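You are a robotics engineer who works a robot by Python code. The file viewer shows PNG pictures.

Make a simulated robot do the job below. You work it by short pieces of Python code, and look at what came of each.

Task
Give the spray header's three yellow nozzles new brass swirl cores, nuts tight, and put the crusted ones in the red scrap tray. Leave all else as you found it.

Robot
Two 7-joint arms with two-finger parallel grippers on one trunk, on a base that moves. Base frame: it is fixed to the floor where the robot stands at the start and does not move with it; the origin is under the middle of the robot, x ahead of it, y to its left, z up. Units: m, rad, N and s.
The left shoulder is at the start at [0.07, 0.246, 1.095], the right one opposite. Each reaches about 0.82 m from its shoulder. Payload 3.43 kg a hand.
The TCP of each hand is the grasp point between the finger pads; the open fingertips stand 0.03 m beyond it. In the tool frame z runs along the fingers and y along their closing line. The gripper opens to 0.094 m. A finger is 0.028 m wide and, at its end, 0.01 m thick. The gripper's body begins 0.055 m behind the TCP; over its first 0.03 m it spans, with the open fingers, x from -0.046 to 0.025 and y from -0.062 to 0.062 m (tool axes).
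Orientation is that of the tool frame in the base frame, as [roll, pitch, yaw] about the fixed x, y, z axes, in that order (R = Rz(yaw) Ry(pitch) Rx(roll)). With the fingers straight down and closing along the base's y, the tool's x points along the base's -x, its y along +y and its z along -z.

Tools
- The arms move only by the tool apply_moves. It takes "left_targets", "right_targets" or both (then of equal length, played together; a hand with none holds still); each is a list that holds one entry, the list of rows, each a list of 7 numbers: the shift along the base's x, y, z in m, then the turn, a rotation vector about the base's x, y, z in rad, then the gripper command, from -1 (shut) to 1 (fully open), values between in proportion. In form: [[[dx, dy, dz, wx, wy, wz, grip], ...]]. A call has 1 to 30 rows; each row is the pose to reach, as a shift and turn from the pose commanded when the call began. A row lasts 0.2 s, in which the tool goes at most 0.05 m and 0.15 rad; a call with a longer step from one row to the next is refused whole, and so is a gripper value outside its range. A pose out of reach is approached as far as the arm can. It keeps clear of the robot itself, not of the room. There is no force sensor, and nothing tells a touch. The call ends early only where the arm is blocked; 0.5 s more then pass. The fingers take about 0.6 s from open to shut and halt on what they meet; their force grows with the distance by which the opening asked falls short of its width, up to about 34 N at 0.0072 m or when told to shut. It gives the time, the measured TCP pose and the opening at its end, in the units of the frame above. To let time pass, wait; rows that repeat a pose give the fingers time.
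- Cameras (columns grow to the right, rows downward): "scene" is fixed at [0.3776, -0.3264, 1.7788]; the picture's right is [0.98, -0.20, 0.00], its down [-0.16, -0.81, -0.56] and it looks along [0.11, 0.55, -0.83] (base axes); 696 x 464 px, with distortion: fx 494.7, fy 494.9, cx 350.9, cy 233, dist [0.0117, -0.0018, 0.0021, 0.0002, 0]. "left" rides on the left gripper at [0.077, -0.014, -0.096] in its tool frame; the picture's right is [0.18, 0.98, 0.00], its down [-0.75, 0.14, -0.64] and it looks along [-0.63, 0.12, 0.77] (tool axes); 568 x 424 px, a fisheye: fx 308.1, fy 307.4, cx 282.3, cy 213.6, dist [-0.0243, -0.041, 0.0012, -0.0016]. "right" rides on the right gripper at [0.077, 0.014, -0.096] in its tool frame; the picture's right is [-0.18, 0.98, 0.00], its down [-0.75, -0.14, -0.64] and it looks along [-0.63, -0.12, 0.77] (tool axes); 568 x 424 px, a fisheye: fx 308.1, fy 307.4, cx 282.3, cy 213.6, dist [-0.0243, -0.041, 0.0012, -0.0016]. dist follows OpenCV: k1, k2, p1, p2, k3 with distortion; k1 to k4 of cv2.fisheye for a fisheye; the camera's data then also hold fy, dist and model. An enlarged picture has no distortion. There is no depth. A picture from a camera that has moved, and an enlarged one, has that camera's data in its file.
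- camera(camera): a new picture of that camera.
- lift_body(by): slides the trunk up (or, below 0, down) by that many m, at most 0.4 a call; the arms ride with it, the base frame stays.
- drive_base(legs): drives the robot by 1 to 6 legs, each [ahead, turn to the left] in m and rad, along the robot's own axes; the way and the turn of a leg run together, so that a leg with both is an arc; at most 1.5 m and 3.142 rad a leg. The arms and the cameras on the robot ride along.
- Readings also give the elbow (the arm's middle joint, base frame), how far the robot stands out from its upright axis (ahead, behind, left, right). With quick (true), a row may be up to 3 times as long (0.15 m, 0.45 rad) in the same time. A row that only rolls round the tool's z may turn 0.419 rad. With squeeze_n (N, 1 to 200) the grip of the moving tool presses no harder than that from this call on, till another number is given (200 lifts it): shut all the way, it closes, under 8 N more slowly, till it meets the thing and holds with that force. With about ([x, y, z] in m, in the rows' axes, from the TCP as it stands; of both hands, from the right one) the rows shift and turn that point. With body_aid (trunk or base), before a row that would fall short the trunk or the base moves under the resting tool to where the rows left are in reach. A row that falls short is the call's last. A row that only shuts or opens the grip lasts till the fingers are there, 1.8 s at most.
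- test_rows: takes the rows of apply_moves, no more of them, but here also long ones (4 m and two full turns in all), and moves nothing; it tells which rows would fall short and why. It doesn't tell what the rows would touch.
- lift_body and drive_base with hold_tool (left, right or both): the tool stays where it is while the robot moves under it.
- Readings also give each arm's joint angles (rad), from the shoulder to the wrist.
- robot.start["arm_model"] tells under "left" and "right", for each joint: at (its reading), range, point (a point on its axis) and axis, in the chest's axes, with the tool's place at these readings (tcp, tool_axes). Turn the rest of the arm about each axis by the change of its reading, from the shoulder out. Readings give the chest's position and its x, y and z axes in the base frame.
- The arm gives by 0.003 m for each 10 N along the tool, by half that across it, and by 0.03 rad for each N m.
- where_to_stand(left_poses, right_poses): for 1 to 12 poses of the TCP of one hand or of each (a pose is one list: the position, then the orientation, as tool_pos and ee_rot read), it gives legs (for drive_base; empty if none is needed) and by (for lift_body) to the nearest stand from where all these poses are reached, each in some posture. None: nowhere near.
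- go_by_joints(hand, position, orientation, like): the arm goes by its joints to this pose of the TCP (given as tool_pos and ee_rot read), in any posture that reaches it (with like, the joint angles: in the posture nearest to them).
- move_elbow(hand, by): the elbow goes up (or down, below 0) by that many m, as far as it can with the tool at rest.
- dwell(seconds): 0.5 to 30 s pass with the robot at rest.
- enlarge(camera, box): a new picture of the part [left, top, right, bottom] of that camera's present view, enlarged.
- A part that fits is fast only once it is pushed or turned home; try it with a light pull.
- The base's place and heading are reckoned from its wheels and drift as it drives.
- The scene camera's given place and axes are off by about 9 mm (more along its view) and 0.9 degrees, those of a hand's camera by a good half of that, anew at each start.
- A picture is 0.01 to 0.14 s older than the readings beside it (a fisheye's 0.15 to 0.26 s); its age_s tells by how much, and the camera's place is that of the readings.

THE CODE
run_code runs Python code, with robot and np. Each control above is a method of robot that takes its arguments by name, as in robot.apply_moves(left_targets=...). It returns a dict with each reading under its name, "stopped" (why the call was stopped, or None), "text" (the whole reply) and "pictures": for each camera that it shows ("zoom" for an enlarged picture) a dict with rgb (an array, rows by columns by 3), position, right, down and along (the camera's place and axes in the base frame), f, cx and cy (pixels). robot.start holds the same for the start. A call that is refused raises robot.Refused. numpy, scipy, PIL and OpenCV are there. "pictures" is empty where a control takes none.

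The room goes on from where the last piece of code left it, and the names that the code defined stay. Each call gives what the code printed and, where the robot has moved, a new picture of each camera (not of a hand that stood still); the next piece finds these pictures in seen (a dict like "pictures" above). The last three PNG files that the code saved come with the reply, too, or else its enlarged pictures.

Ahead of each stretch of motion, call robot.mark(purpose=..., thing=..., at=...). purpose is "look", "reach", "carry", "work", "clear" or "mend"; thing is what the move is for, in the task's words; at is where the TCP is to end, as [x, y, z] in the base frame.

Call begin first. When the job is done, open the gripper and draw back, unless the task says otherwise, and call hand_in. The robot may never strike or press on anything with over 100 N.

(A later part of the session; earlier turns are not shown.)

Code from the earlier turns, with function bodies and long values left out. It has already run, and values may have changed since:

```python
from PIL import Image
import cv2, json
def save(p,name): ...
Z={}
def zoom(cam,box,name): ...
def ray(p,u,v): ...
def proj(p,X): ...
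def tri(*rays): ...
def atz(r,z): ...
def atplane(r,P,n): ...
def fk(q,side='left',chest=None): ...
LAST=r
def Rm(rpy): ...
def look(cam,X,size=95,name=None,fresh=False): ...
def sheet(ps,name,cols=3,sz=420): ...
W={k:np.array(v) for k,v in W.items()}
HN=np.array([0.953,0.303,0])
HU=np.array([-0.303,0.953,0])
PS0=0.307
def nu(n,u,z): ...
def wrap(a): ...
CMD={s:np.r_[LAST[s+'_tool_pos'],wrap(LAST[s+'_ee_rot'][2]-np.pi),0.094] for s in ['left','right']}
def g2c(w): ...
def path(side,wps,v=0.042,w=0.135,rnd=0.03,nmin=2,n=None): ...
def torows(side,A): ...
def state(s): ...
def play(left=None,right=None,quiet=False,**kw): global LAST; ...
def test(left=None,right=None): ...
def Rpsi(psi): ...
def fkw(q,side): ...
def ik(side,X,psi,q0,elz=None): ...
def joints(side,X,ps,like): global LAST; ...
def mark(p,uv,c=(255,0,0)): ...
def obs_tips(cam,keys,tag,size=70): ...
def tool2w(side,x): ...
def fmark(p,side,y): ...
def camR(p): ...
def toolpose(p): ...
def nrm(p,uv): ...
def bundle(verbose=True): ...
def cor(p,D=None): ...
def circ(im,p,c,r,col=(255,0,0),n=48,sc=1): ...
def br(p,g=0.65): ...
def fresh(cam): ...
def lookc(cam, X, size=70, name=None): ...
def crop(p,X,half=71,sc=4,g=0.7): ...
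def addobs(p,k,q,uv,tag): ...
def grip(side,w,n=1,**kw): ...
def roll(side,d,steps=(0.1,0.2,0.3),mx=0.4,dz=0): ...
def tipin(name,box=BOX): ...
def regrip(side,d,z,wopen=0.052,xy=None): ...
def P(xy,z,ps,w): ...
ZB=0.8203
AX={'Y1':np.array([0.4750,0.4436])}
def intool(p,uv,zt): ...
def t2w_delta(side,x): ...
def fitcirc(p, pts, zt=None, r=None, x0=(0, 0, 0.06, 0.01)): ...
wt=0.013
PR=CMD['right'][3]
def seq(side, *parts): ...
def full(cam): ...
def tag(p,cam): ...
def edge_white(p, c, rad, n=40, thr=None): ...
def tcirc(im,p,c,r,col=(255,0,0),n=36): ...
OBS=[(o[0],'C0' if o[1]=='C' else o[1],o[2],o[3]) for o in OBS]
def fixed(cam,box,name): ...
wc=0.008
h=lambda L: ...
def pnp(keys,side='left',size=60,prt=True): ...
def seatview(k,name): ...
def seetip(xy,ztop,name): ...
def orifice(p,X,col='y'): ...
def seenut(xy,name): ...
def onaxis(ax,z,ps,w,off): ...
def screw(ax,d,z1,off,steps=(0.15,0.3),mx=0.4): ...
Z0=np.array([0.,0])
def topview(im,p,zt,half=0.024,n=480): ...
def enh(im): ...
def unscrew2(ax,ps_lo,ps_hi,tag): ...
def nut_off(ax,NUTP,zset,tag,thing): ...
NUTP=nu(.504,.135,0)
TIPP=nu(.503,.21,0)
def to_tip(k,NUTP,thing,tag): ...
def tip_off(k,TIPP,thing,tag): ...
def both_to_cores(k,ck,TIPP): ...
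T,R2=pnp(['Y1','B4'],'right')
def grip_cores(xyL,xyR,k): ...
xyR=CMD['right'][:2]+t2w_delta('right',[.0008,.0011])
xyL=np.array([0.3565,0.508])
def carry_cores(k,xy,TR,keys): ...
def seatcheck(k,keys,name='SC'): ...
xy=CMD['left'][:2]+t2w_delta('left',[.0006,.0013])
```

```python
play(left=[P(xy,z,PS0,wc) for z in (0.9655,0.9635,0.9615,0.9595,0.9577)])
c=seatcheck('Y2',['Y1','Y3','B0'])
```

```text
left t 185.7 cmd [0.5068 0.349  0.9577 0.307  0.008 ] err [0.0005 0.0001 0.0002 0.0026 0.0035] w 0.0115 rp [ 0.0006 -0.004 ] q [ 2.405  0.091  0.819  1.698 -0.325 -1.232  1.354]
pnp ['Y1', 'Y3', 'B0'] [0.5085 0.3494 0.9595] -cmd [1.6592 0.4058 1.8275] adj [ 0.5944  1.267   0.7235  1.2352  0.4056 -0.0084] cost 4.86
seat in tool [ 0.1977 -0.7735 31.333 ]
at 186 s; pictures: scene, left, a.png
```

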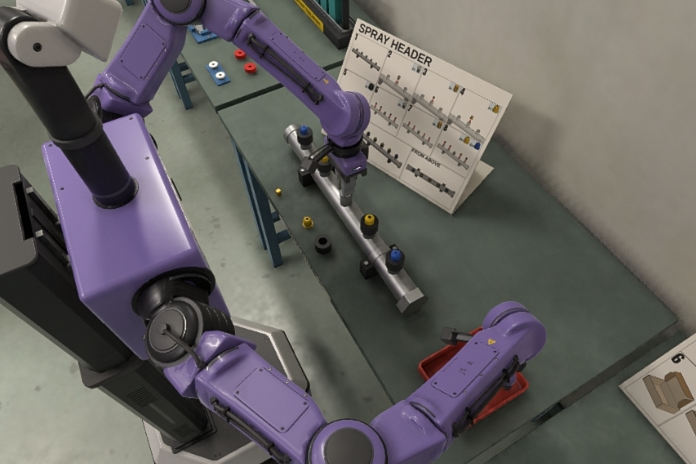

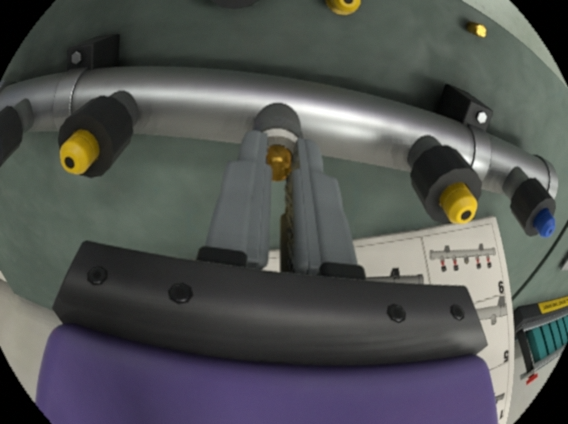

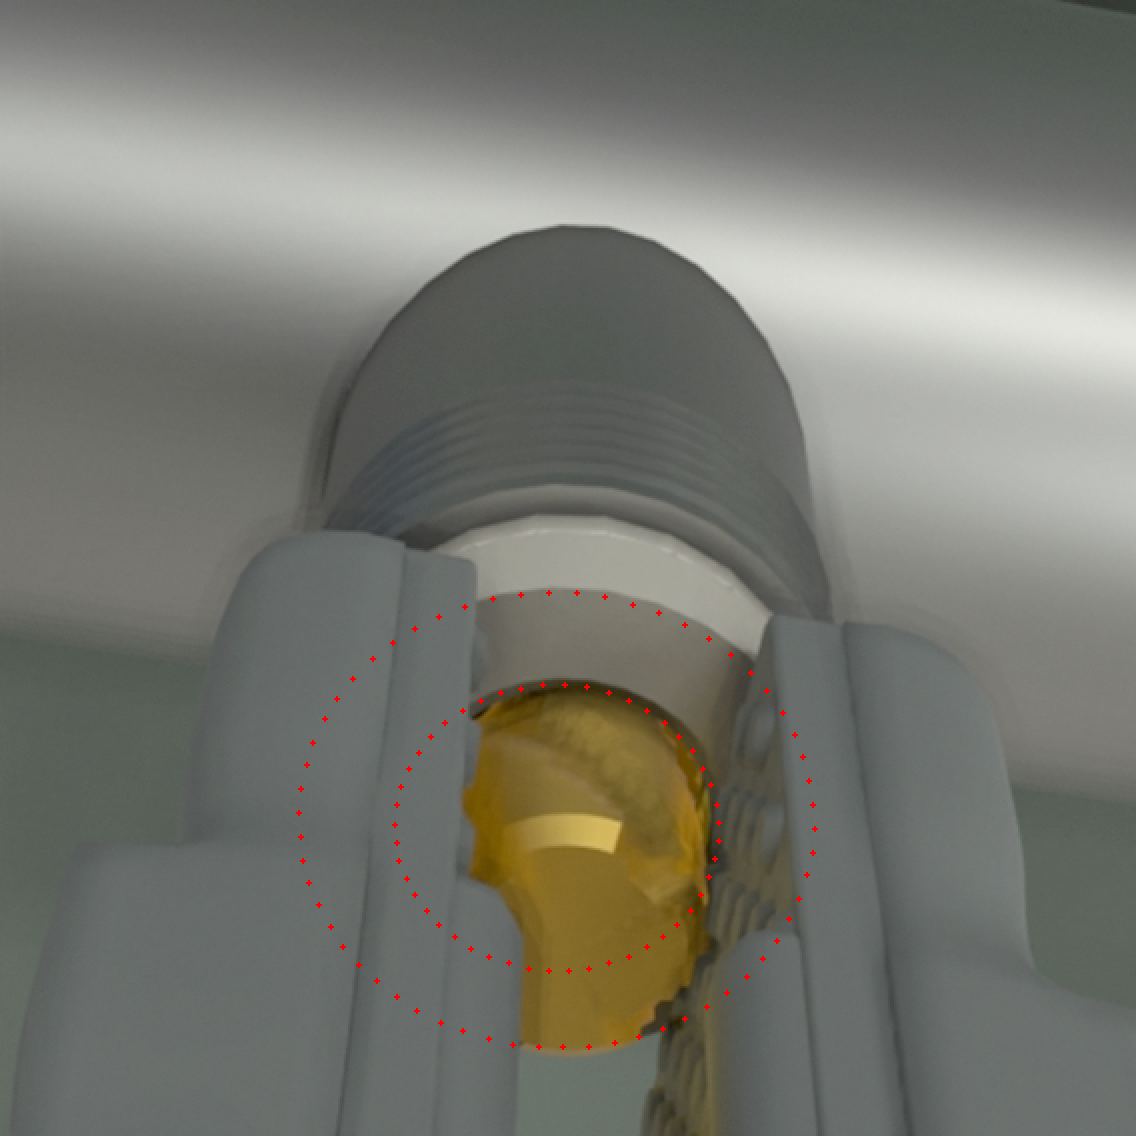

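```python
def leave_core(k,keys,TIPP,thing):
    global T,R2
    xy=CMD['left'][:2].copy()
    robot.mark(purpose='clear',thing='new brass swirl core in the nozzle',at=[xy[0],xy[1],0.99])
    a=P(xy,0.9585,PS0,.03)
    play(left=seq('left',[a,a],([P(xy,0.99,PS0,.034)],dict(v=0.02))))
    T,R2=pnp(keys);seatview(k,'SV');Image.open('a.png').save('b.png')
    robot.mark(purpose='reach',thing=thing,at=[TIPP[0],TIPP[1],0.8555])
    play(left=seq('left',([P(TIPP,0.985,PS0,.036),P(TIPP,0.886,PS0,.036)],dict(rnd=0.05)),[P(TIPP,0.880,PS0,.036)]))
    return seetip(TIPP,ZB+.022,'TH')
x=leave_core('Y2',['Y1','Y3','B0'],TIPP,'tip of the second yellow nozzle');print(TIPP)
```

```text
left t 187.4 cmd [0.5068 0.349  0.99   0.307  0.034 ] err [-0.0004 -0.0003 -0.0014  0.0026 -0.0003] w 0.0337 rp [-0.0006 -0.002 ] q [ 2.44   0.115  0.85   1.682 -0.279 -1.316  1.372]
pnp ['Y1', 'Y3', 'B0'] [0.5076 0.3493 0.9874] -cmd [ 0.7813  0.3444 -2.5672] adj [-0.1498  1.0818 -1.3274  0.6277  0.1969 -0.0435] cost 4.25
seat [-0.6673 -1.0273 59.2355]
left t 189.3 cmd [0.4157 0.3525 0.88   0.307  0.036 ] err [ 0.0015  0.0011 -0.0003  0.0046 -0.0003] w 0.0357 rp [0.0006 0.002 ] q [ 2.457  0.099  0.738  2.096 -0.592 -0.848  1.468]
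tip in tool [ 1.5971 -1.8522 37.695 ] world [0.4159 0.3501 0.8423]
[0.4157 0.3525 0.    ]
at 189 s; pictures: scene, left, b.png, a.png
```

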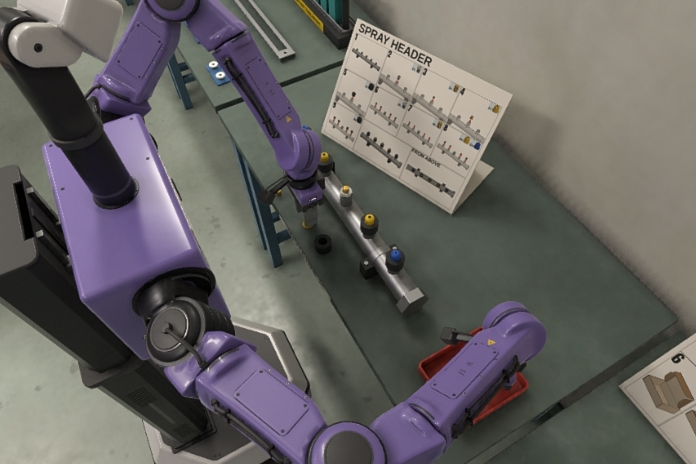

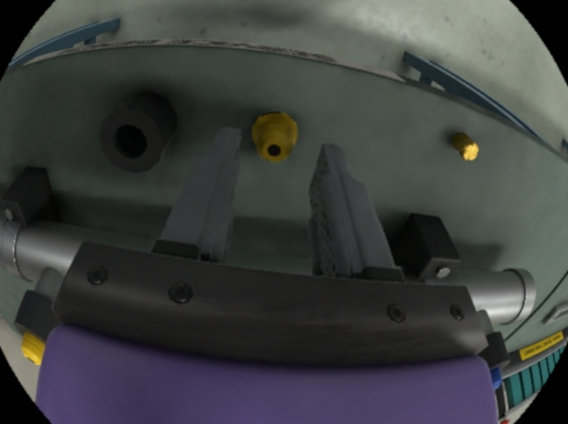

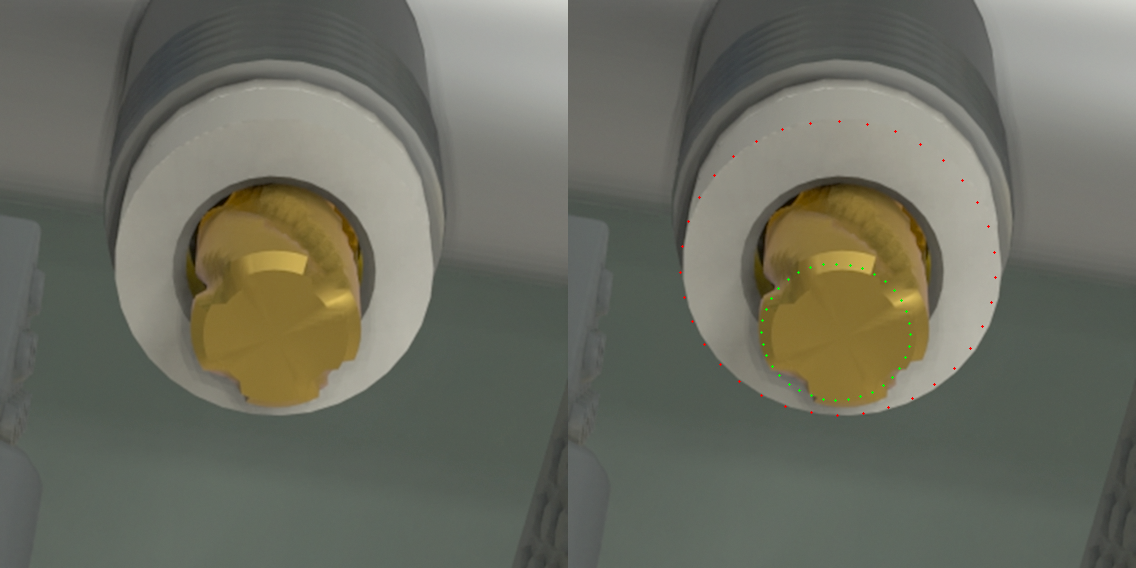

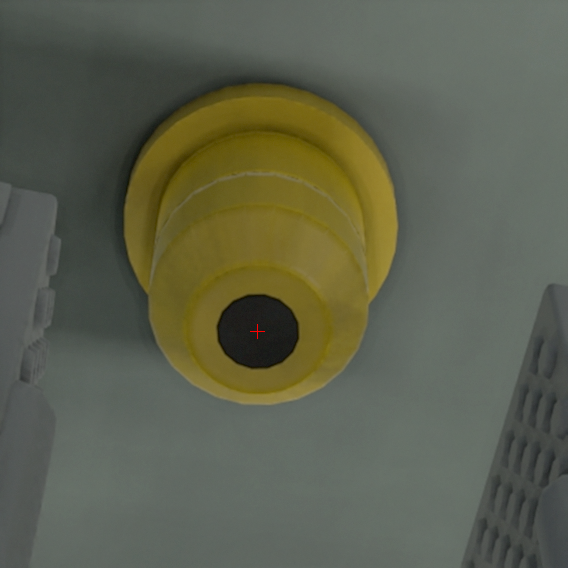

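```python
def fetch_tip(k,x,aim,keys,thing):
    xy0=CMD['left'][:2]+t2w_delta('left',x)*0.5
    play(left=seq('left',([P(xy0,0.8555,PS0,.034)],dict(n=4)),[P(xy0,0.8555,PS0,.034),P(xy0,0.8555,PS0,wt)]))
    p1=tipin('TG');z=(toolpose(p1)[0][2]+.8555)/2;uv=orifice(p1,tool2w('left',[0,0,.013]));xt=intool(p1,uv,z-ZB-.022);print('tip in hand',xt*1000)
    if not(0.017<LAST['left_gripper_width']<0.0195) or abs(xt[0])>.003: return
    xy=aim-t2w_delta('left',xt)
    robot.mark(purpose='carry',thing=thing,at=[xy[0],xy[1],0.963])
    play(left=seq('left',([P(xy0,0.99,PS0,wt),P(xy,1.0,PS0,wt),P(xy,0.986,PS0,wt)],dict(rnd=0.04)),[P(xy,0.981,PS0,wt),P(xy,0.9775,PS0,wt)]))
    T,R2=pnp(keys);c=R2.T@(W[k]-[0,0,.022]-T);print('seat in tool',c*1000)
    p2=tipin('TH2');im=br(p2);tcirc(im,p2,c,.0124);sheet([br(p1),im],'a.png',2,568);return xt,c
xt,c=fetch_tip('Y2',x,np.array([0.5075,0.3482]),['Y1','Y3','B0'],'tip of the second yellow nozzle')
```

```text
left t 191.5 cmd [0.4152 0.3514 0.8555 0.307  0.013 ] err [-0.0009  0.0002 -0.0015  0.0046  0.0048] w 0.0178 rp [-0.0006  0.    ] q [ 2.416  0.045  0.709  2.084 -0.635 -0.773  1.473]
TG orifice [293.3524 300.3939] on-axis tool [-0.0089 -0.0521 13.2221]
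tip in hand [ 0.2857 -0.1023 12.7744]
left t 193.8 cmd [0.5077 0.3484 0.9775 0.307  0.013 ] err [-0.0002  0.0007 -0.0011  0.0046  0.0048] w 0.0178 rp [-0.0006  0.    ] q [ 2.424  0.103  0.84   1.684 -0.3   -1.283  1.368]
pnp ['Y1', 'Y3', 'B0'] [0.5106 0.3489 0.978 ] -cmd [2.8964 0.5426 0.4666] adj [ 2.0254  0.8695  0.7838  1.2154  0.2425 -1.1962] cost 8.35
seat in tool [ 2.2524  0.224  49.7716]
TH2 orifice [293.4145 300.8087] on-axis tool [-0.0074 -0.0432 13.1256]
at 194 s; pictures: scene, left, a.png
```

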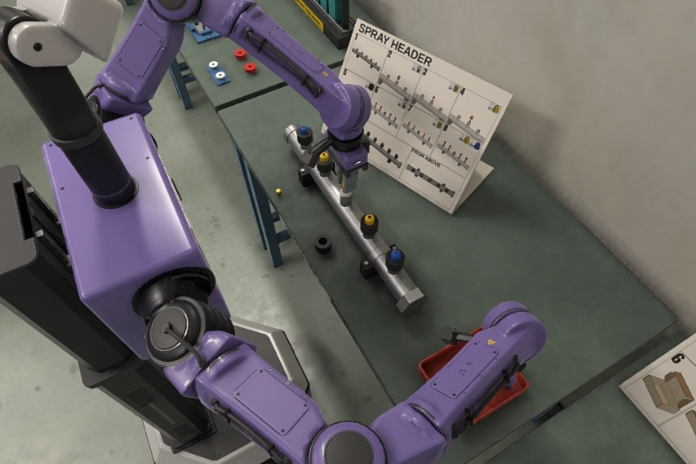

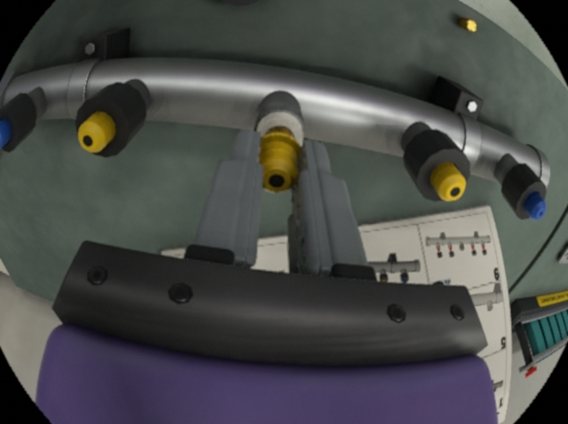

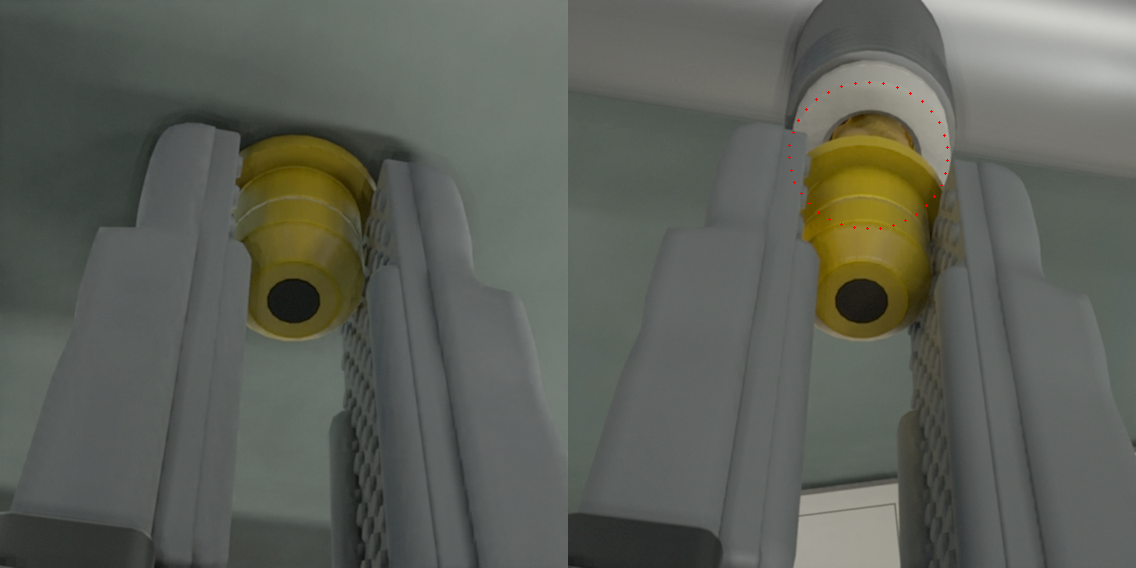

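```python
def tipcheck(k,keys):
    T,R2=pnp(keys);c=R2.T@(W[k]-[0,0,.022]-T);print('seat in tool',c*1000)
    p2=tipin('TH2');im=br(p2);tcirc(im,p2,c,.0124);sheet([br(p2),im],'a.png',2,568);return c
xy=CMD['left'][:2]+t2w_delta('left',[.0009,.0003])
robot.mark(purpose='work',thing='tip onto the second yellow nozzle',at=[xy[0],xy[1],0.962])
play(left=[P(xy,0.9765,PS0,wt),P(xy,0.9748,PS0,wt)])
c=tipcheck('Y2',['Y1','Y3','B0'])
if np.linalg.norm(c[:2]+[0,.0003]-xt[:2]-[.0002,0])<0.0009:
    play(left=[P(xy,z,PS0,wt) for z in (0.972,0.969,0.966,0.9635,0.9612)])
    c=tipcheck('Y2',['Y1','Y3','B0'])
```

```text
left t 194.5 cmd [0.5068 0.3484 0.9748 0.307  0.013 ] err [0.0015 0.0016 0.0003 0.0046 0.0048] w 0.0178 rp [-0.0006  0.002 ] q [ 2.426  0.105  0.836  1.693 -0.305 -1.274  1.367]
pnp ['Y1', 'Y3', 'B0'] [0.509  0.3493 0.9752] -cmd [2.2168 0.9456 0.3762] adj [ 0.5494  0.7142  1.0078  1.2224  0.3727 -0.2802] cost 4.1
seat in tool [ 0.8633 -0.6495 46.9795]
TH2 orifice [293.3452 300.8325] on-axis tool [-0.0089 -0.0521 13.1198]
left t 195.9 cmd [0.5068 0.3484 0.9612 0.307  0.013 ] err [-0.0005  0.0004  0.0019  0.0046  0.0048] w 0.0178 rp [-0.0006  0.002 ] q [ 2.41   0.094  0.824  1.702 -0.326 -1.237  1.361]
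pnp ['Y1', 'Y3', 'B0'] [0.5083 0.3494 0.9627] -cmd [1.4921 1.0229 1.5213] adj [ 1.001   1.5709  0.228   1.2213  0.3713 -0.5862] cost 5.63
seat in tool [ 0.197  -0.8999 34.5253]
TH2 orifice [293.3347 300.774 ] on-axis tool [-0.0091 -0.0536 13.1334]
at 196 s; pictures: scene, left, a.png
```

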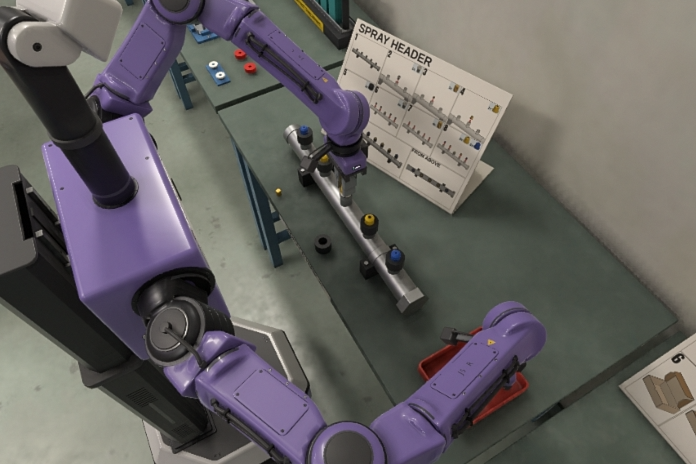

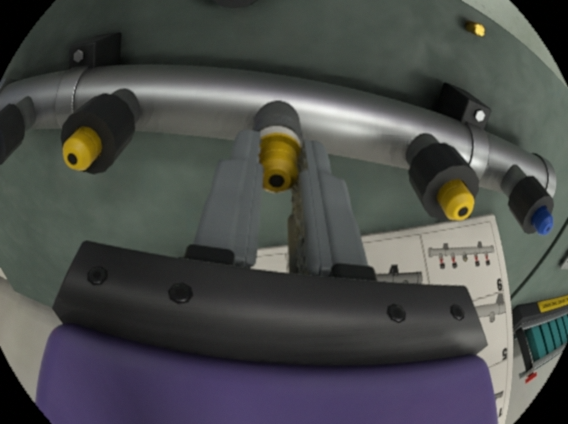

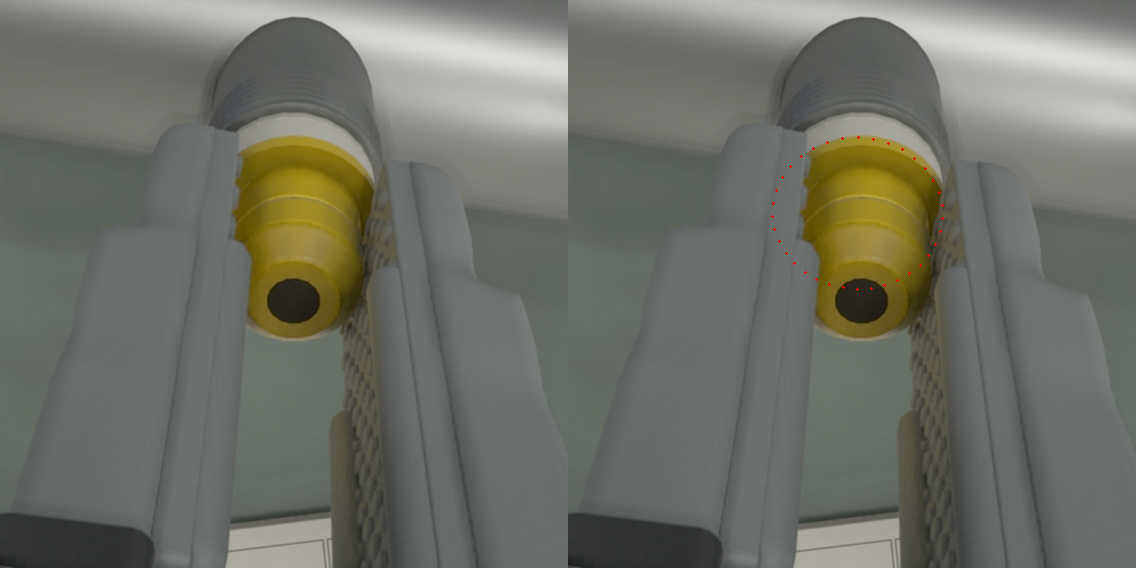

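```python
def to_nut(NP,thing):
    xy=CMD['left'][:2].copy()
    robot.mark(purpose='reach',thing=thing,at=[NP[0],NP[1],0.8555])
    a=P(xy,0.9622,PS0,.034)
    play(left=seq('left',[a,a],([P(xy,1.0,PS0,.036),P(NP,0.995,PS0,.05),P(NP,0.895,PS0,.058)],dict(rnd=0.025)),[P(NP,0.884,PS0,.058)]))
    return seenut(NP,'NH')
AX['Y2']=np.array([0.5077,0.3488])
NP=NUTP+0.0012*HN
p=to_nut(NP,'nut of the second yellow nozzle')
```

```text
left t 199.0 cmd [0.4406 0.2817 0.884  0.307  0.058 ] err [ 0.0005 -0.0001  0.0004  0.0006 -0.0004] w 0.0576 rp [0.0006 0.002 ] q [ 2.417 -0.105  0.836  1.892 -0.44  -0.906  1.497]
[0.4411 0.2807 0.8835]
at 199 s; pictures: scene, left, a.png
```

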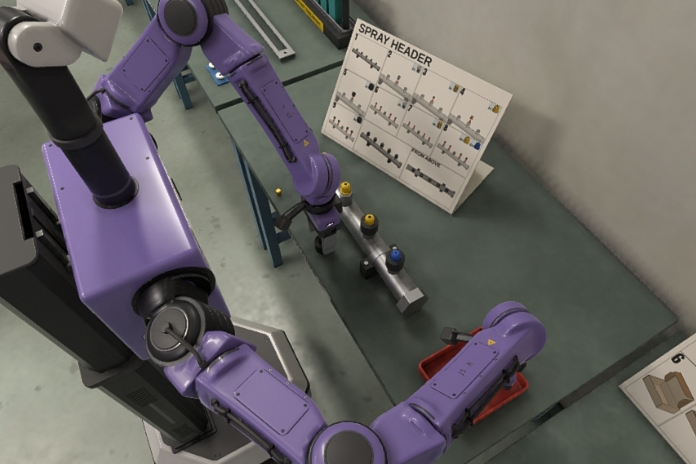

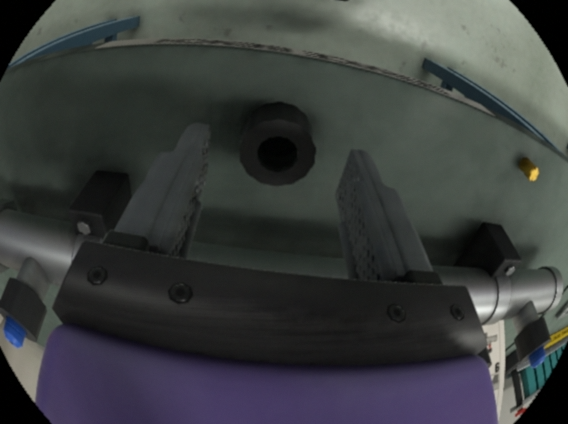

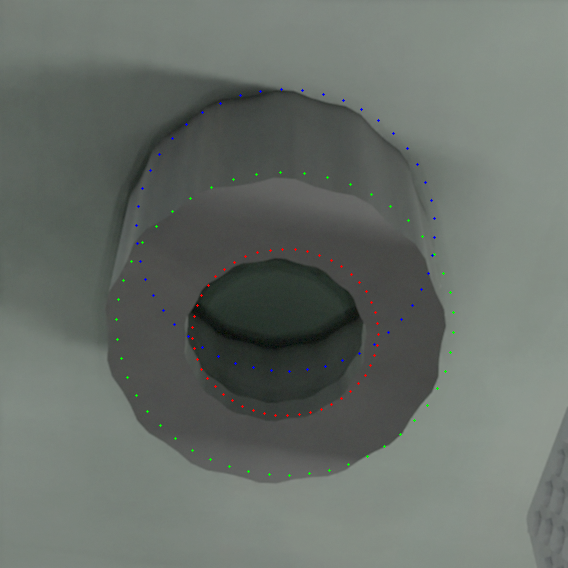

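```python
def grip_nut(xy):
    play(left=seq('left',([P(xy,0.8555,PS0,.054)],dict(n=4)),[P(xy,0.8555,PS0,.054),P(xy,0.8555,PS0,0)]))
    p1=tipin('NG');print(toolpose(p1)[0]);im=br(p1,.55);tcirc(im,p1,[0,0,.0105],.0105);tcirc(im,p1,[0,0,.0105],.019,(0,255,0));sheet([br(p1,.55),im],'a.png',2,568)
xy=(NP+0.0003*HN)[:2];grip_nut(xy)
```

```text
left t 200.7 cmd [0.4408 0.2818 0.8555 0.307  0.    ] err [0.0008 0.0011 0.0008 0.0006 0.0363] w 0.0363 rp [0.0006 0.002 ] q [ 2.36  -0.141  0.801  1.88  -0.503 -0.841  1.504]
[0.4417 0.2817 0.8556]
at 201 s; pictures: scene, left, a.png
```

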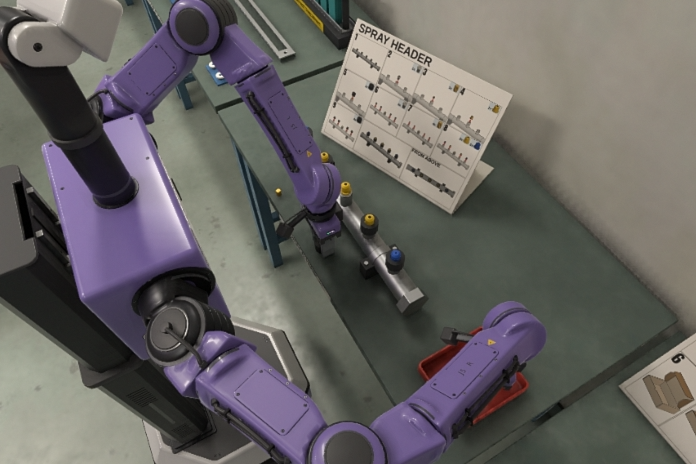

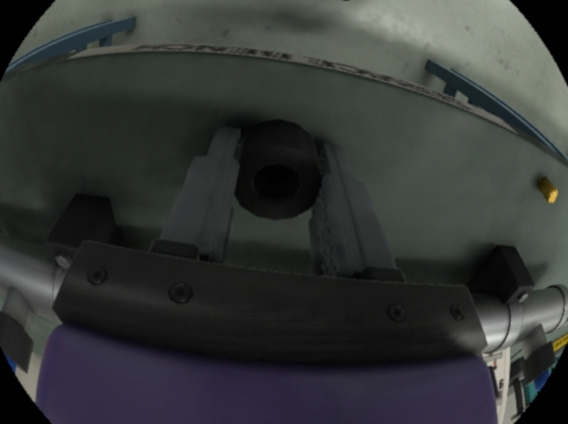

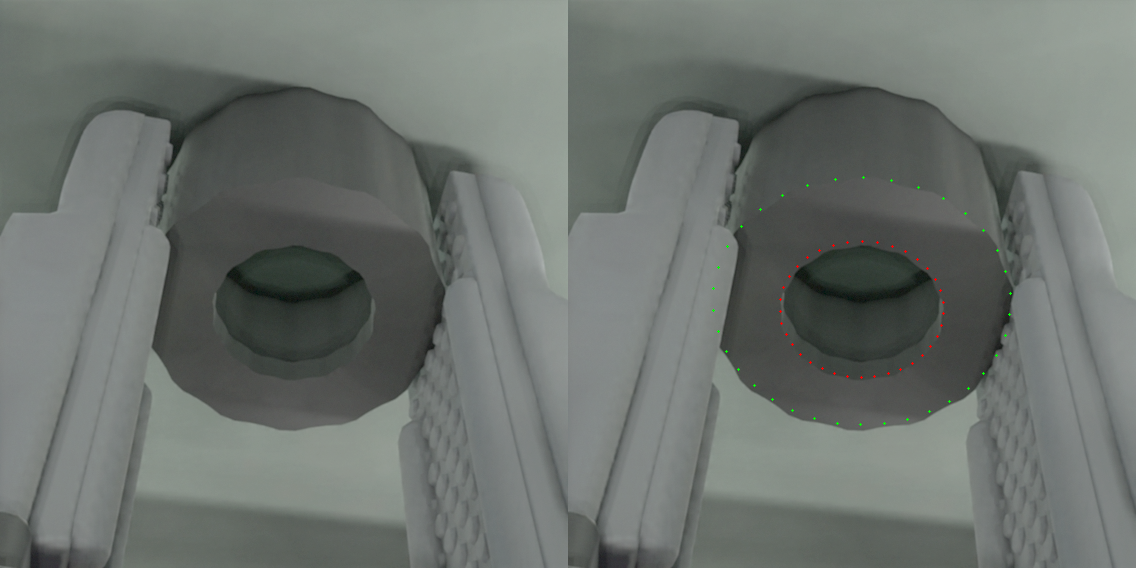

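```python
def nut_on(k,NOFF,PSH,thing):
    xy=CMD['left'][:2].copy();ax=AX[k]
    e=onaxis(ax,1.003,PSH,0,NOFF)
    pl=seq('left',([P(xy,0.93,PS0,0),P(xy*.88+ax*.12,1.005,PS0+.3,0),e],dict(rnd=0.04,w=0.145)),[onaxis(ax,z,PSH,0,NOFF) for z in (0.997,0.990,0.982,0.975,0.969)])
    t=test(left=pl);print(len(pl),t)
    if not t.startswith('every'): return
    robot.mark(purpose='carry',thing=thing,at=[ax[0],ax[1],0.951])
    play(left=pl)
    p1=tipin('NA');save(dict(rgb=br(p1,.6)),'a.png')
    uv=orifice(p1,tool2w('left',[0,0,.018]));z=(toolpose(p1)[0][2]+CMD['left'][2]+.0005)/2
    x=intool(p1,uv,z-.9507);print(toolpose(p1)[0],'tip in tool',x*1000);return x
NOFF=np.array([-0.0004,0.0])
x=nut_on('Y2',NOFF,2.28,'nut of the second yellow nozzle')
```

```text
22 every row is in reach
left t 205.6 cmd [0.508  0.3485 0.969  2.28   0.    ] err [ 0.0004  0.0003 -0.0002 -0.0004  0.0363] w 0.0363 rp [-0.0006  0.    ] q [ 2.709 -0.291  0.482  1.689  0.34  -1.098  2.801]
NA orifice [292.6032 288.1086] on-axis tool [-0.03   -0.1778 16.1357]
[0.5092 0.3479 0.9683] tip in tool [-1.3562  0.0457 18.2043]
at 206 s; pictures: scene, left, a.png
```

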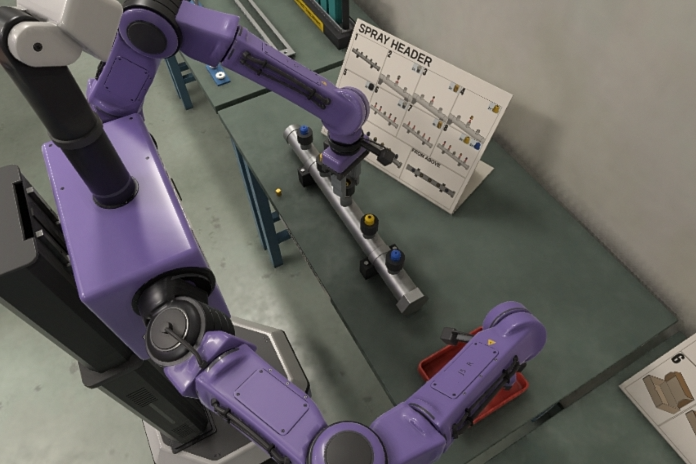

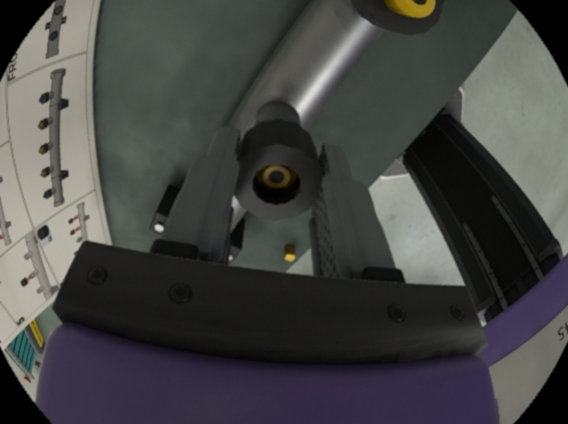

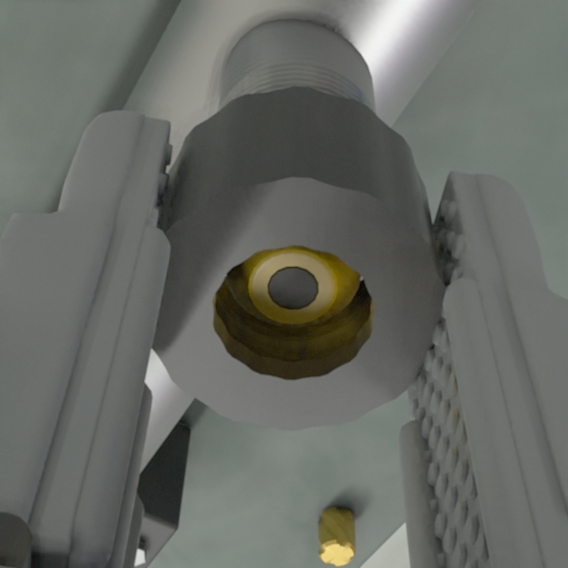

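```python
def start_thread(k,NOFF,dx,PSH,PSL,thing):
    ax=AX[k];xy=CMD['left'][:2]+t2w_delta('left',dx)
    robot.mark(purpose='work',thing=thing,at=[ax[0],ax[1],0.9435])
    play(left=[P(xy,z,PSH,0) for z in (0.965,0.961,0.957,0.9535,0.950)])
    p0=tipin('S0');print(toolpose(p0)[0])
    if LAST['stopped'] or p0['tipz'][2]>0.0042: save(dict(rgb=br(p0,.6)),'a.png');return
    play(left=screw(ax,PSL-PSH,0.9472,NOFF,steps=(0.1,0.2,0.3)))
    p1=tipin('S1');print(toolpose(p1)[0]);sheet([br(p0,.6),br(p1,.6)],'a.png',2,568)
start_thread('Y2',NOFF,[-.00045,0],2.28,-4.45,'nut of the second yellow nozzle')
```

```text
left t 207.1 cmd [0.5077 0.3488 0.95   2.28   0.    ] err [ 0.0001 -0.0002  0.0012 -0.0024  0.0363] w 0.0363 rp [-0.0006  0.002 ] q [ 2.653 -0.255  0.508  1.702  0.237 -1.049  2.847]
S0 orifice [286.8959 360.1879] on-axis tool [-0.1124 -0.6971  0.2803]
[0.5087 0.3483 0.9508]
left t 211.4 cmd [ 0.5078  0.3484  0.9472 -4.45    0.    ] err [-0.0006  0.0012  0.0006  0.0004  0.0363] w 0.0363 rp [-0.0016  0.004 ] q [ 1.524  0.36   1.733  1.707 -0.857 -2.138 -2.674]
S1 orifice [286.5843 372.8696] on-axis tool [-0.1125 -0.6978 -2.2115]
[0.5079 0.349  0.9476]
at 211 s; pictures: scene, left, a.png
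```

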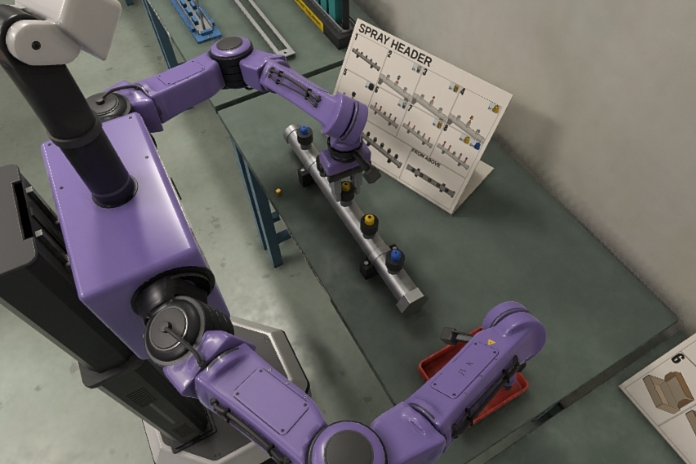

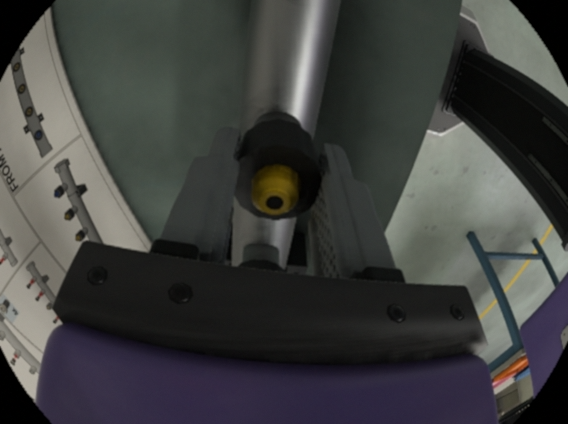

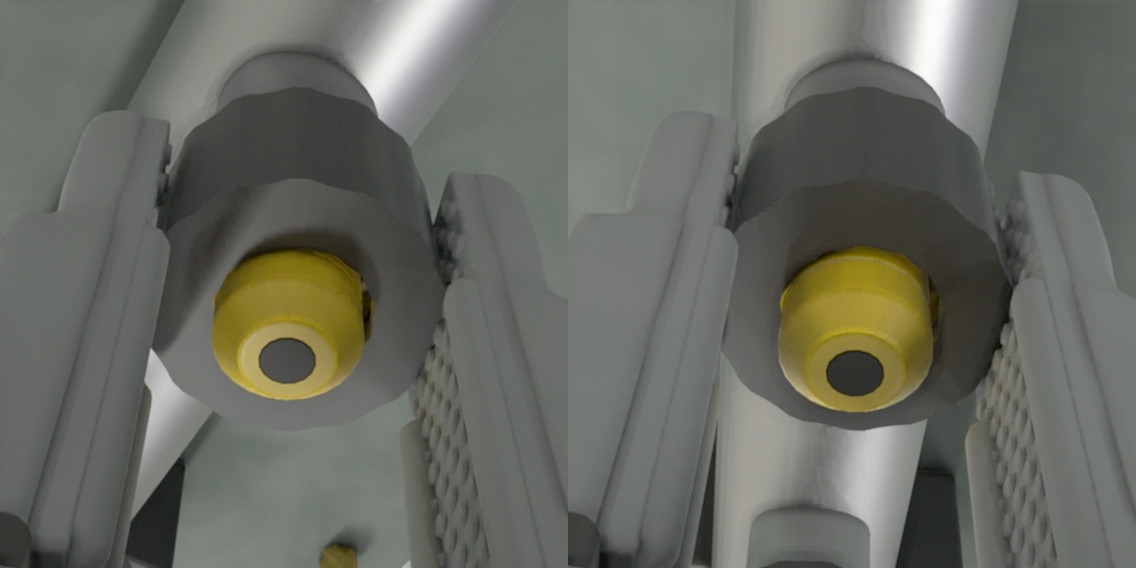

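```python
def tighten(k,PSH,PSL,first,tag):
    ax=AX[k];d=PSH-PSL
    play(left=regrip('left',PSH-CMD['left'][3],0.9475,xy=ax));p0=tipin(tag+'0')
    play(left=screw(ax,-d,0.9453,Z0,steps=(0.2,)));p1=tipin(tag+'1')
    drop=p0['tipz'][2]-p1['tipz'][2];print('drop',drop)
    if LAST['stopped'] or not 0.0014<drop<0.003: return
    play(left=regrip('left',PSH-CMD['left'][3],0.9453,xy=ax));p2=tipin(tag+'2')
    rest=19.3-first-d;print('rest',rest)
    a=screw(ax,-(rest-0.75),0.9438,Z0,steps=(0.2,))
    b=np.array([a[-1]+[0,0,-0.00004*i,-0.15*i,0] for i in range(1,6)])
    play(left=np.vstack([a,b]));ps=[tipin(tag+'3')];lag=[state('left')[3]-CMD['left'][3]];ws=[LAST['left_gripper_width']]
    play(left=screw(ax,-0.2,CMD['left'][2],Z0,steps=(0.1,0.1)));ps.append(tipin(tag+'4'));lag.append(state('left')[3]-CMD['left'][3]);ws.append(LAST['left_gripper_width'])
    print('lag',lag,ws)
    tv=[enh(topview(br(p,.6),p,0.008)) for p in [p2]+ps]
    for t in tv: cv2.line(t,(240,0),(240,30),(255,0,0),1)
    sheet(tv+[br(p,.6) for p in [p2]+ps],'a.png',3,480)
tighten('Y2',2.28,-4.42,6.73,'T2')
```

```text
left t 216.7 cmd [0.5077 0.3488 0.9475 2.28   0.    ] err [-0.0005  0.0009 -0.0001  0.0026  0.0363] w 0.0363 rp [-0.0056  0.001 ] q [ 2.649 -0.258  0.503  1.705  0.246 -1.038  2.836]
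T20 orifice [287.1848 372.9773] on-axis tool [-0.1017 -0.6271 -2.2286]
left t 220.9 cmd [ 0.5077  0.3488  0.9453 -4.42    0.    ] err [-0.0004 -0.0008  0.0002 -0.0046  0.0363] w 0.0363 rp [-0.0016  0.003 ] q [ 1.522  0.358  1.724  1.703 -0.864 -2.126 -2.656]
T21 orifice [286.7052 386.2352] on-axis tool [-0.1047 -0.6466 -4.7514]
drop 0.0025228222118368893
left t 226.2 cmd [0.5077 0.3488 0.9453 2.28   0.    ] err [-0.0007  0.0002 -0.0006 -0.0004  0.0367] w 0.0367 rp [ 0.0016 -0.001 ] q [ 2.634 -0.243  0.517  1.712  0.201 -1.023  2.859]
T22 orifice [285.6256 390.0808] on-axis tool [-0.1218 -0.7601 -5.4736]
rest 5.870000000000001
left t 230.5 cmd [ 0.5077  0.3488  0.9436 -3.59    0.    ] err [ 0.0009 -0.0006 -0.0002  0.0124  0.0372] w 0.0372 rp [-0.0006 -0.005 ] q [ 1.67   0.375  1.574  1.709 -0.846 -1.939 -1.916]
T23 orifice [284.6465 408.8504] on-axis tool [-0.1304 -0.8177 -8.8784]
left t 231.4 cmd [ 0.5077  0.3488  0.9436 -3.79    0.    ] err [-0.0001 -0.0007 -0.0004  0.0114  0.0361] w 0.0361 rp [-0.0046 -0.002 ] q [ 1.62   0.374  1.62   1.707 -0.857 -1.99  -2.087]
T24 orifice [284.6484 401.7998] on-axis tool [-0.1334 -0.8378 -7.6196]
lag [np.float64(0.012407346410208575), np.float64(0.011407346410208685)] [0.0372, 0.0361]
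at 231 s; pictures: scene, left, a.png
```

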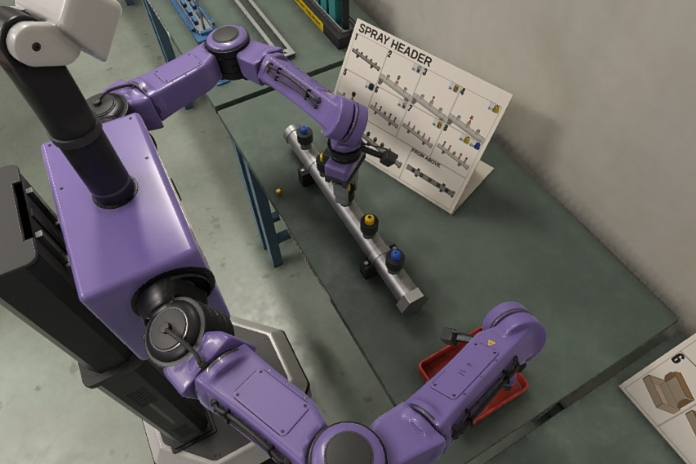

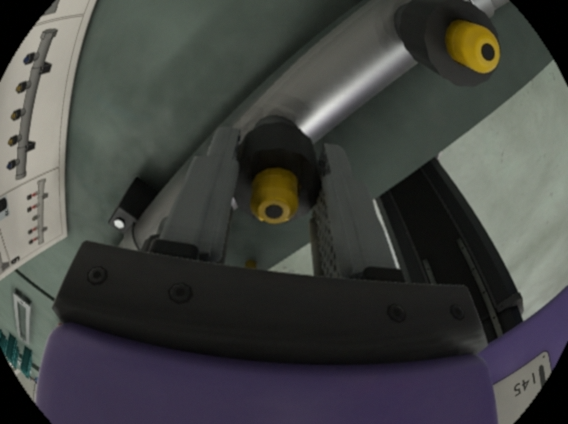

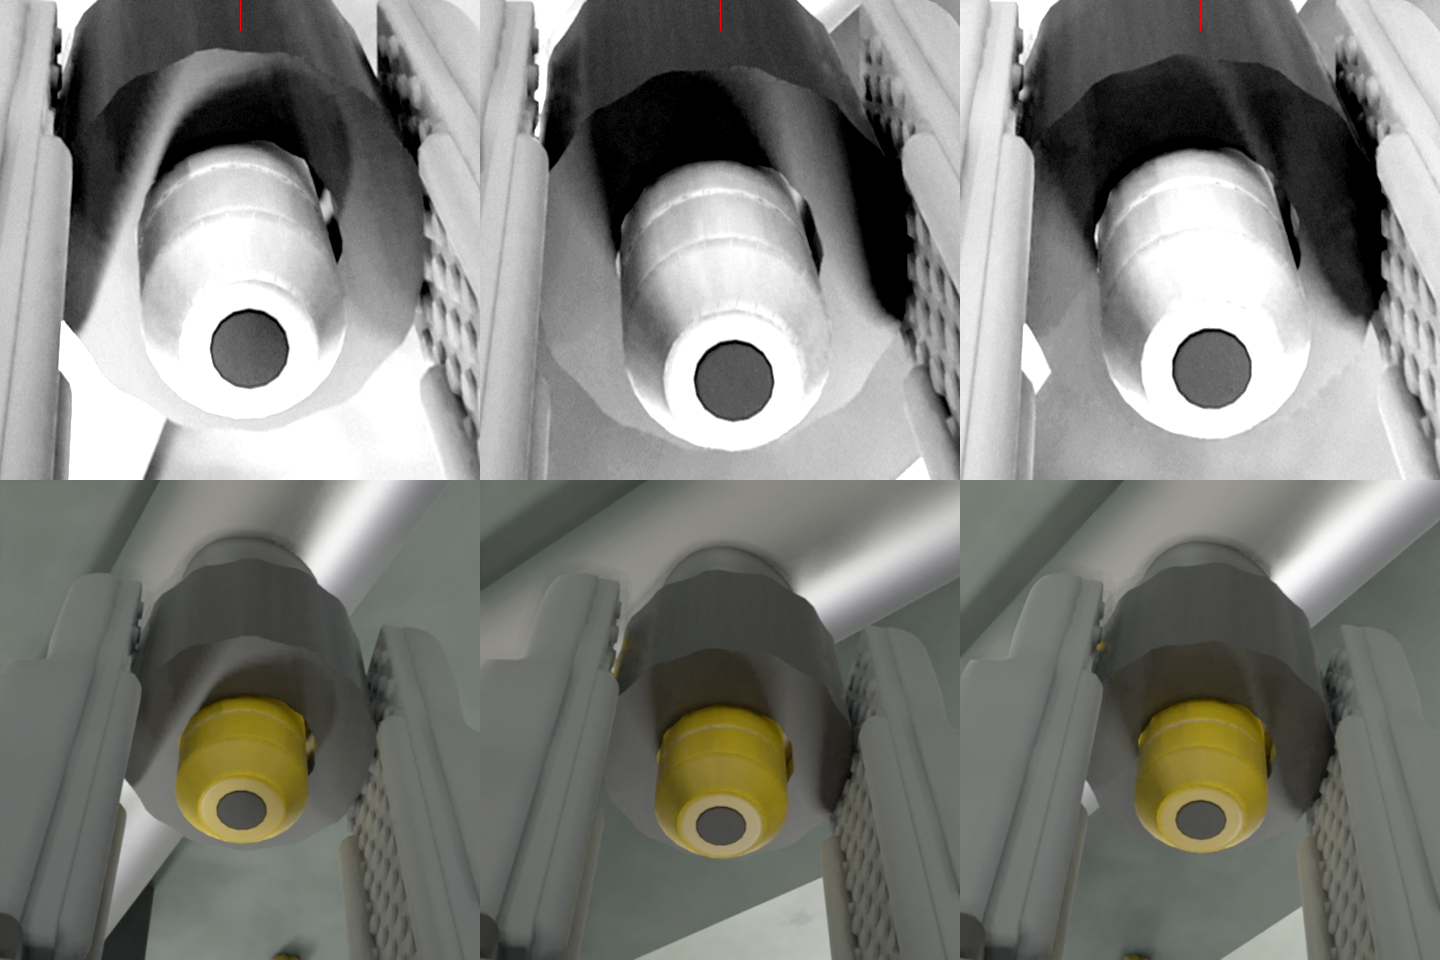

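```python
AX['Y3']=np.array([0.5408,0.2541])
robot.mark(purpose='reach',thing='nut of the third yellow nozzle',at=[AX['Y3'][0],AX['Y3'][1],0.945])
a=CMD['left'].copy();a[4]=0.056
pl=seq('left',[a],([P(AX['Y2'],1.0,-3.9,.056),P(AX['Y3'],1.0,-4.35,.056),P(AX['Y3'],0.985,-4.4,.056)],dict(rnd=0.02,v=0.03)),[P(AX['Y3'],0.978,-4.4,.056)])
t=test(left=pl);print(len(pl),t)
if t.startswith('every'):
    play(left=pl)
    fresh('left');ims=obs_tips('left',['Y3'],'N1',80)
    p=Z['N1Y3'];x=intool(p,OBS[-1][2],CMD['left'][2]+.0004-.9506);print('tip in tool',x*1000,CMD['left'][:2]+t2w_delta('left',x))
    D=bundle();sheet(ims,'a.png',1,400);print(LAST['text'])
```

```text
9 every row is in reach
left t 233.9 cmd [ 0.5408  0.2541  0.978  -4.4     0.056 ] err [-0.0008  0.0015  0.0022 -0.0016  0.0004] w 0.0564 rp [0.0016 0.    ] q [ 1.616  0.017  1.744  1.372 -0.799 -2.176 -2.585]
Y3 [252.9522 206.7063] [280.8616 292.7352]
tip in tool [ 3.2728 -0.0363 27.8   ] [0.5418 0.251 ]
L2 Y1 0.18 | L2 Y2 0.36 | R1 Y1 0.13 | R1 Y2 0.08 | R1 B0 0.17 | L1 Y1 0.29 | L1 B0 0.38 | L2 A 0.35 | R1 A 0.23 | R1 B 0.32 | R1 C0 0.59 | L1 A 0.22 | L1 B 0.23 | L1 C0 0.2 | L3 Y1 0.07 | L3 Y2 0.13 | L3 A 0.43 | L3 B 0.24 | L3 C0 0.51 | L4 Y1 0.03 | L4 Y2 0.03 | L4 Y3 0.07 | L4 B0 0.1 | M1 Y2 0.03 | N1 Y3 0.02 | f l 0.19 | f l 0.18 | f l 0.18 | f l 0.08 | f r 0.28 | f r 0.52 | f r 0.36 | f r 0.45 | 
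cost 43.98108946666063
mount mm/mrad [-4.3424  1.3279 -0.7353 -3.0637  4.24   -8.2351 -6.0939  1.7652 12.2265
 -2.4993  3.5412 13.8711  0.3134  0.55   -0.1103] sd [0.4051 0.2583 0.7091 1.0403 1.3732 1.288  0.541  0.3435 0.7245 1.8035
 2.3426 1.5657 0.1138 0.2548 0.3961]
A [0.3579 0.4531 0.8347] [0.3423 0.2998 0.7766]
B [0.3558 0.5083 0.8347] [0.3716 0.3412 0.776 ]
B0 [0.442  0.5386 0.9503] [0.3189 0.3684 0.6675]
C0 [0.4881 0.8378 0.8359] [0.6309 0.6892 0.9804]
Y1 [0.4752 0.4436 0.9502] [0.2368 0.2411 0.6297]
Y2 [0.5085 0.3484 0.95  ] [0.272  0.2824 0.6268]
Y3 [0.5414 0.2534 0.9501] [0.3838 0.4415 0.643 ]
time: 233.9
left_tool_pos: [0.54, 0.2556, 0.9802]
left_ee_rot: [-3.14, 0.0, -1.26]
left_gripper_width: 0.0564
left_joint angles: [1.616, 0.017, 1.744, 1.372, -0.799, -2.176, -2.585]
left_elbow: [0.3542, 0.5282, 1.1116]
right_tool_pos: [0.695, -0.0746, 0.862]
right_ee_rot: [-3.138, -0.003, 2.845]
right_gripper_width: 0.0277
right_joint angles: [1.93, 1.251, 1.018, 1.564, 1.197, 1.632, -2.761]
right_elbow: [0.404, -0.2287, 1.1175]
left joints allow a turn about the tool's z of: [0.873, -4.887]
trunk travel left (down, up): [-0.675, 0.165]
robot x, y, heading: [0.0784, 0.2107, 0.304]
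stands out: [0.556, 0.272, 0.309, 0.579]
chest position: [0.0758, 0.208, 1.0909]
chest axes: [[0.954, 0.2997, -0.0003], [-0.2997, 0.954, 0.0004], [0.0004, -0.0003, 1.0]]
at 234 s; pictures: scene, left, a.png
```

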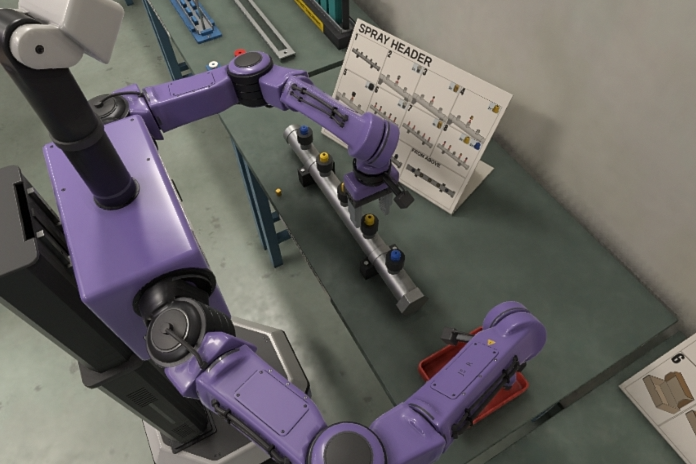

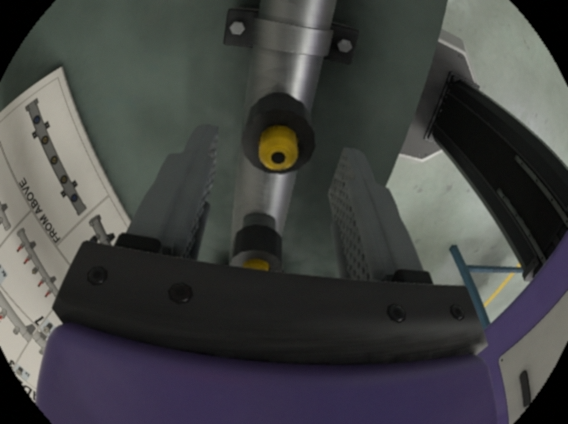

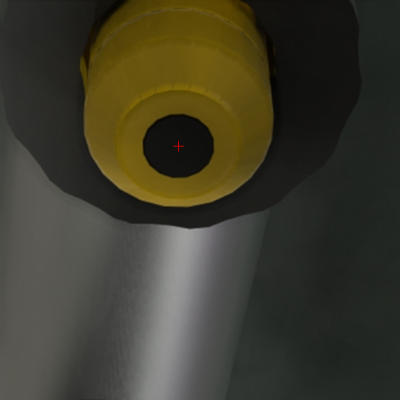

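```python
AX['Y3']=np.array([0.5411,0.2532]);ax=AX['Y3']
pl=seq('left',([P(ax,0.9447,-4.55,.054)],dict(n=4)),[P(ax,0.9447,-4.55,.054),P(ax,0.9447,-4.55,0)])
play(left=pl)
p0=tipin('k1');print(toolpose(p0)[0])
robot.mark(purpose='work',thing='nut of the third yellow nozzle',at=[ax[0],ax[1],0.952])
pl=screw(ax,6.6,0.947,Z0,steps=(0.1,0.2,0.3));t=test(left=pl);print(t)
if t.startswith('every') and abs(p0['tipz'][2]+.0056)<.002:
    play(left=pl);p1=tipin('k2');sheet([br(p0,.6),br(p1,.6)],'a.png',2,568)
```

```text
left t 236.1 cmd [ 0.5411  0.2532  0.9447 -4.55    0.    ] err [-0.0013  0.0022 -0.0009 -0.0006  0.0363] w 0.0363 rp [-0.0046  0.    ] q [ 1.525  0.016  1.742  1.382 -0.899 -2.147 -2.754]
k1 orifice [291.0729 396.6156] on-axis tool [-0.0196 -0.1161 -6.6695]
[0.5404 0.2541 0.9441]
every row is in reach
left t 240.3 cmd [0.5411 0.2532 0.947  2.05   0.    ] err [-0.0006  0.0011 -0.0009 -0.0394  0.0363] w 0.0363 rp [-0.0016  0.    ] q [ 2.382 -0.278  0.773  1.386 -0.054 -1.241  3.005]
k2 orifice [291.0525 384.6378] on-axis tool [-0.0242 -0.1436 -4.4511]
at 240 s; pictures: scene, left, a.png
```

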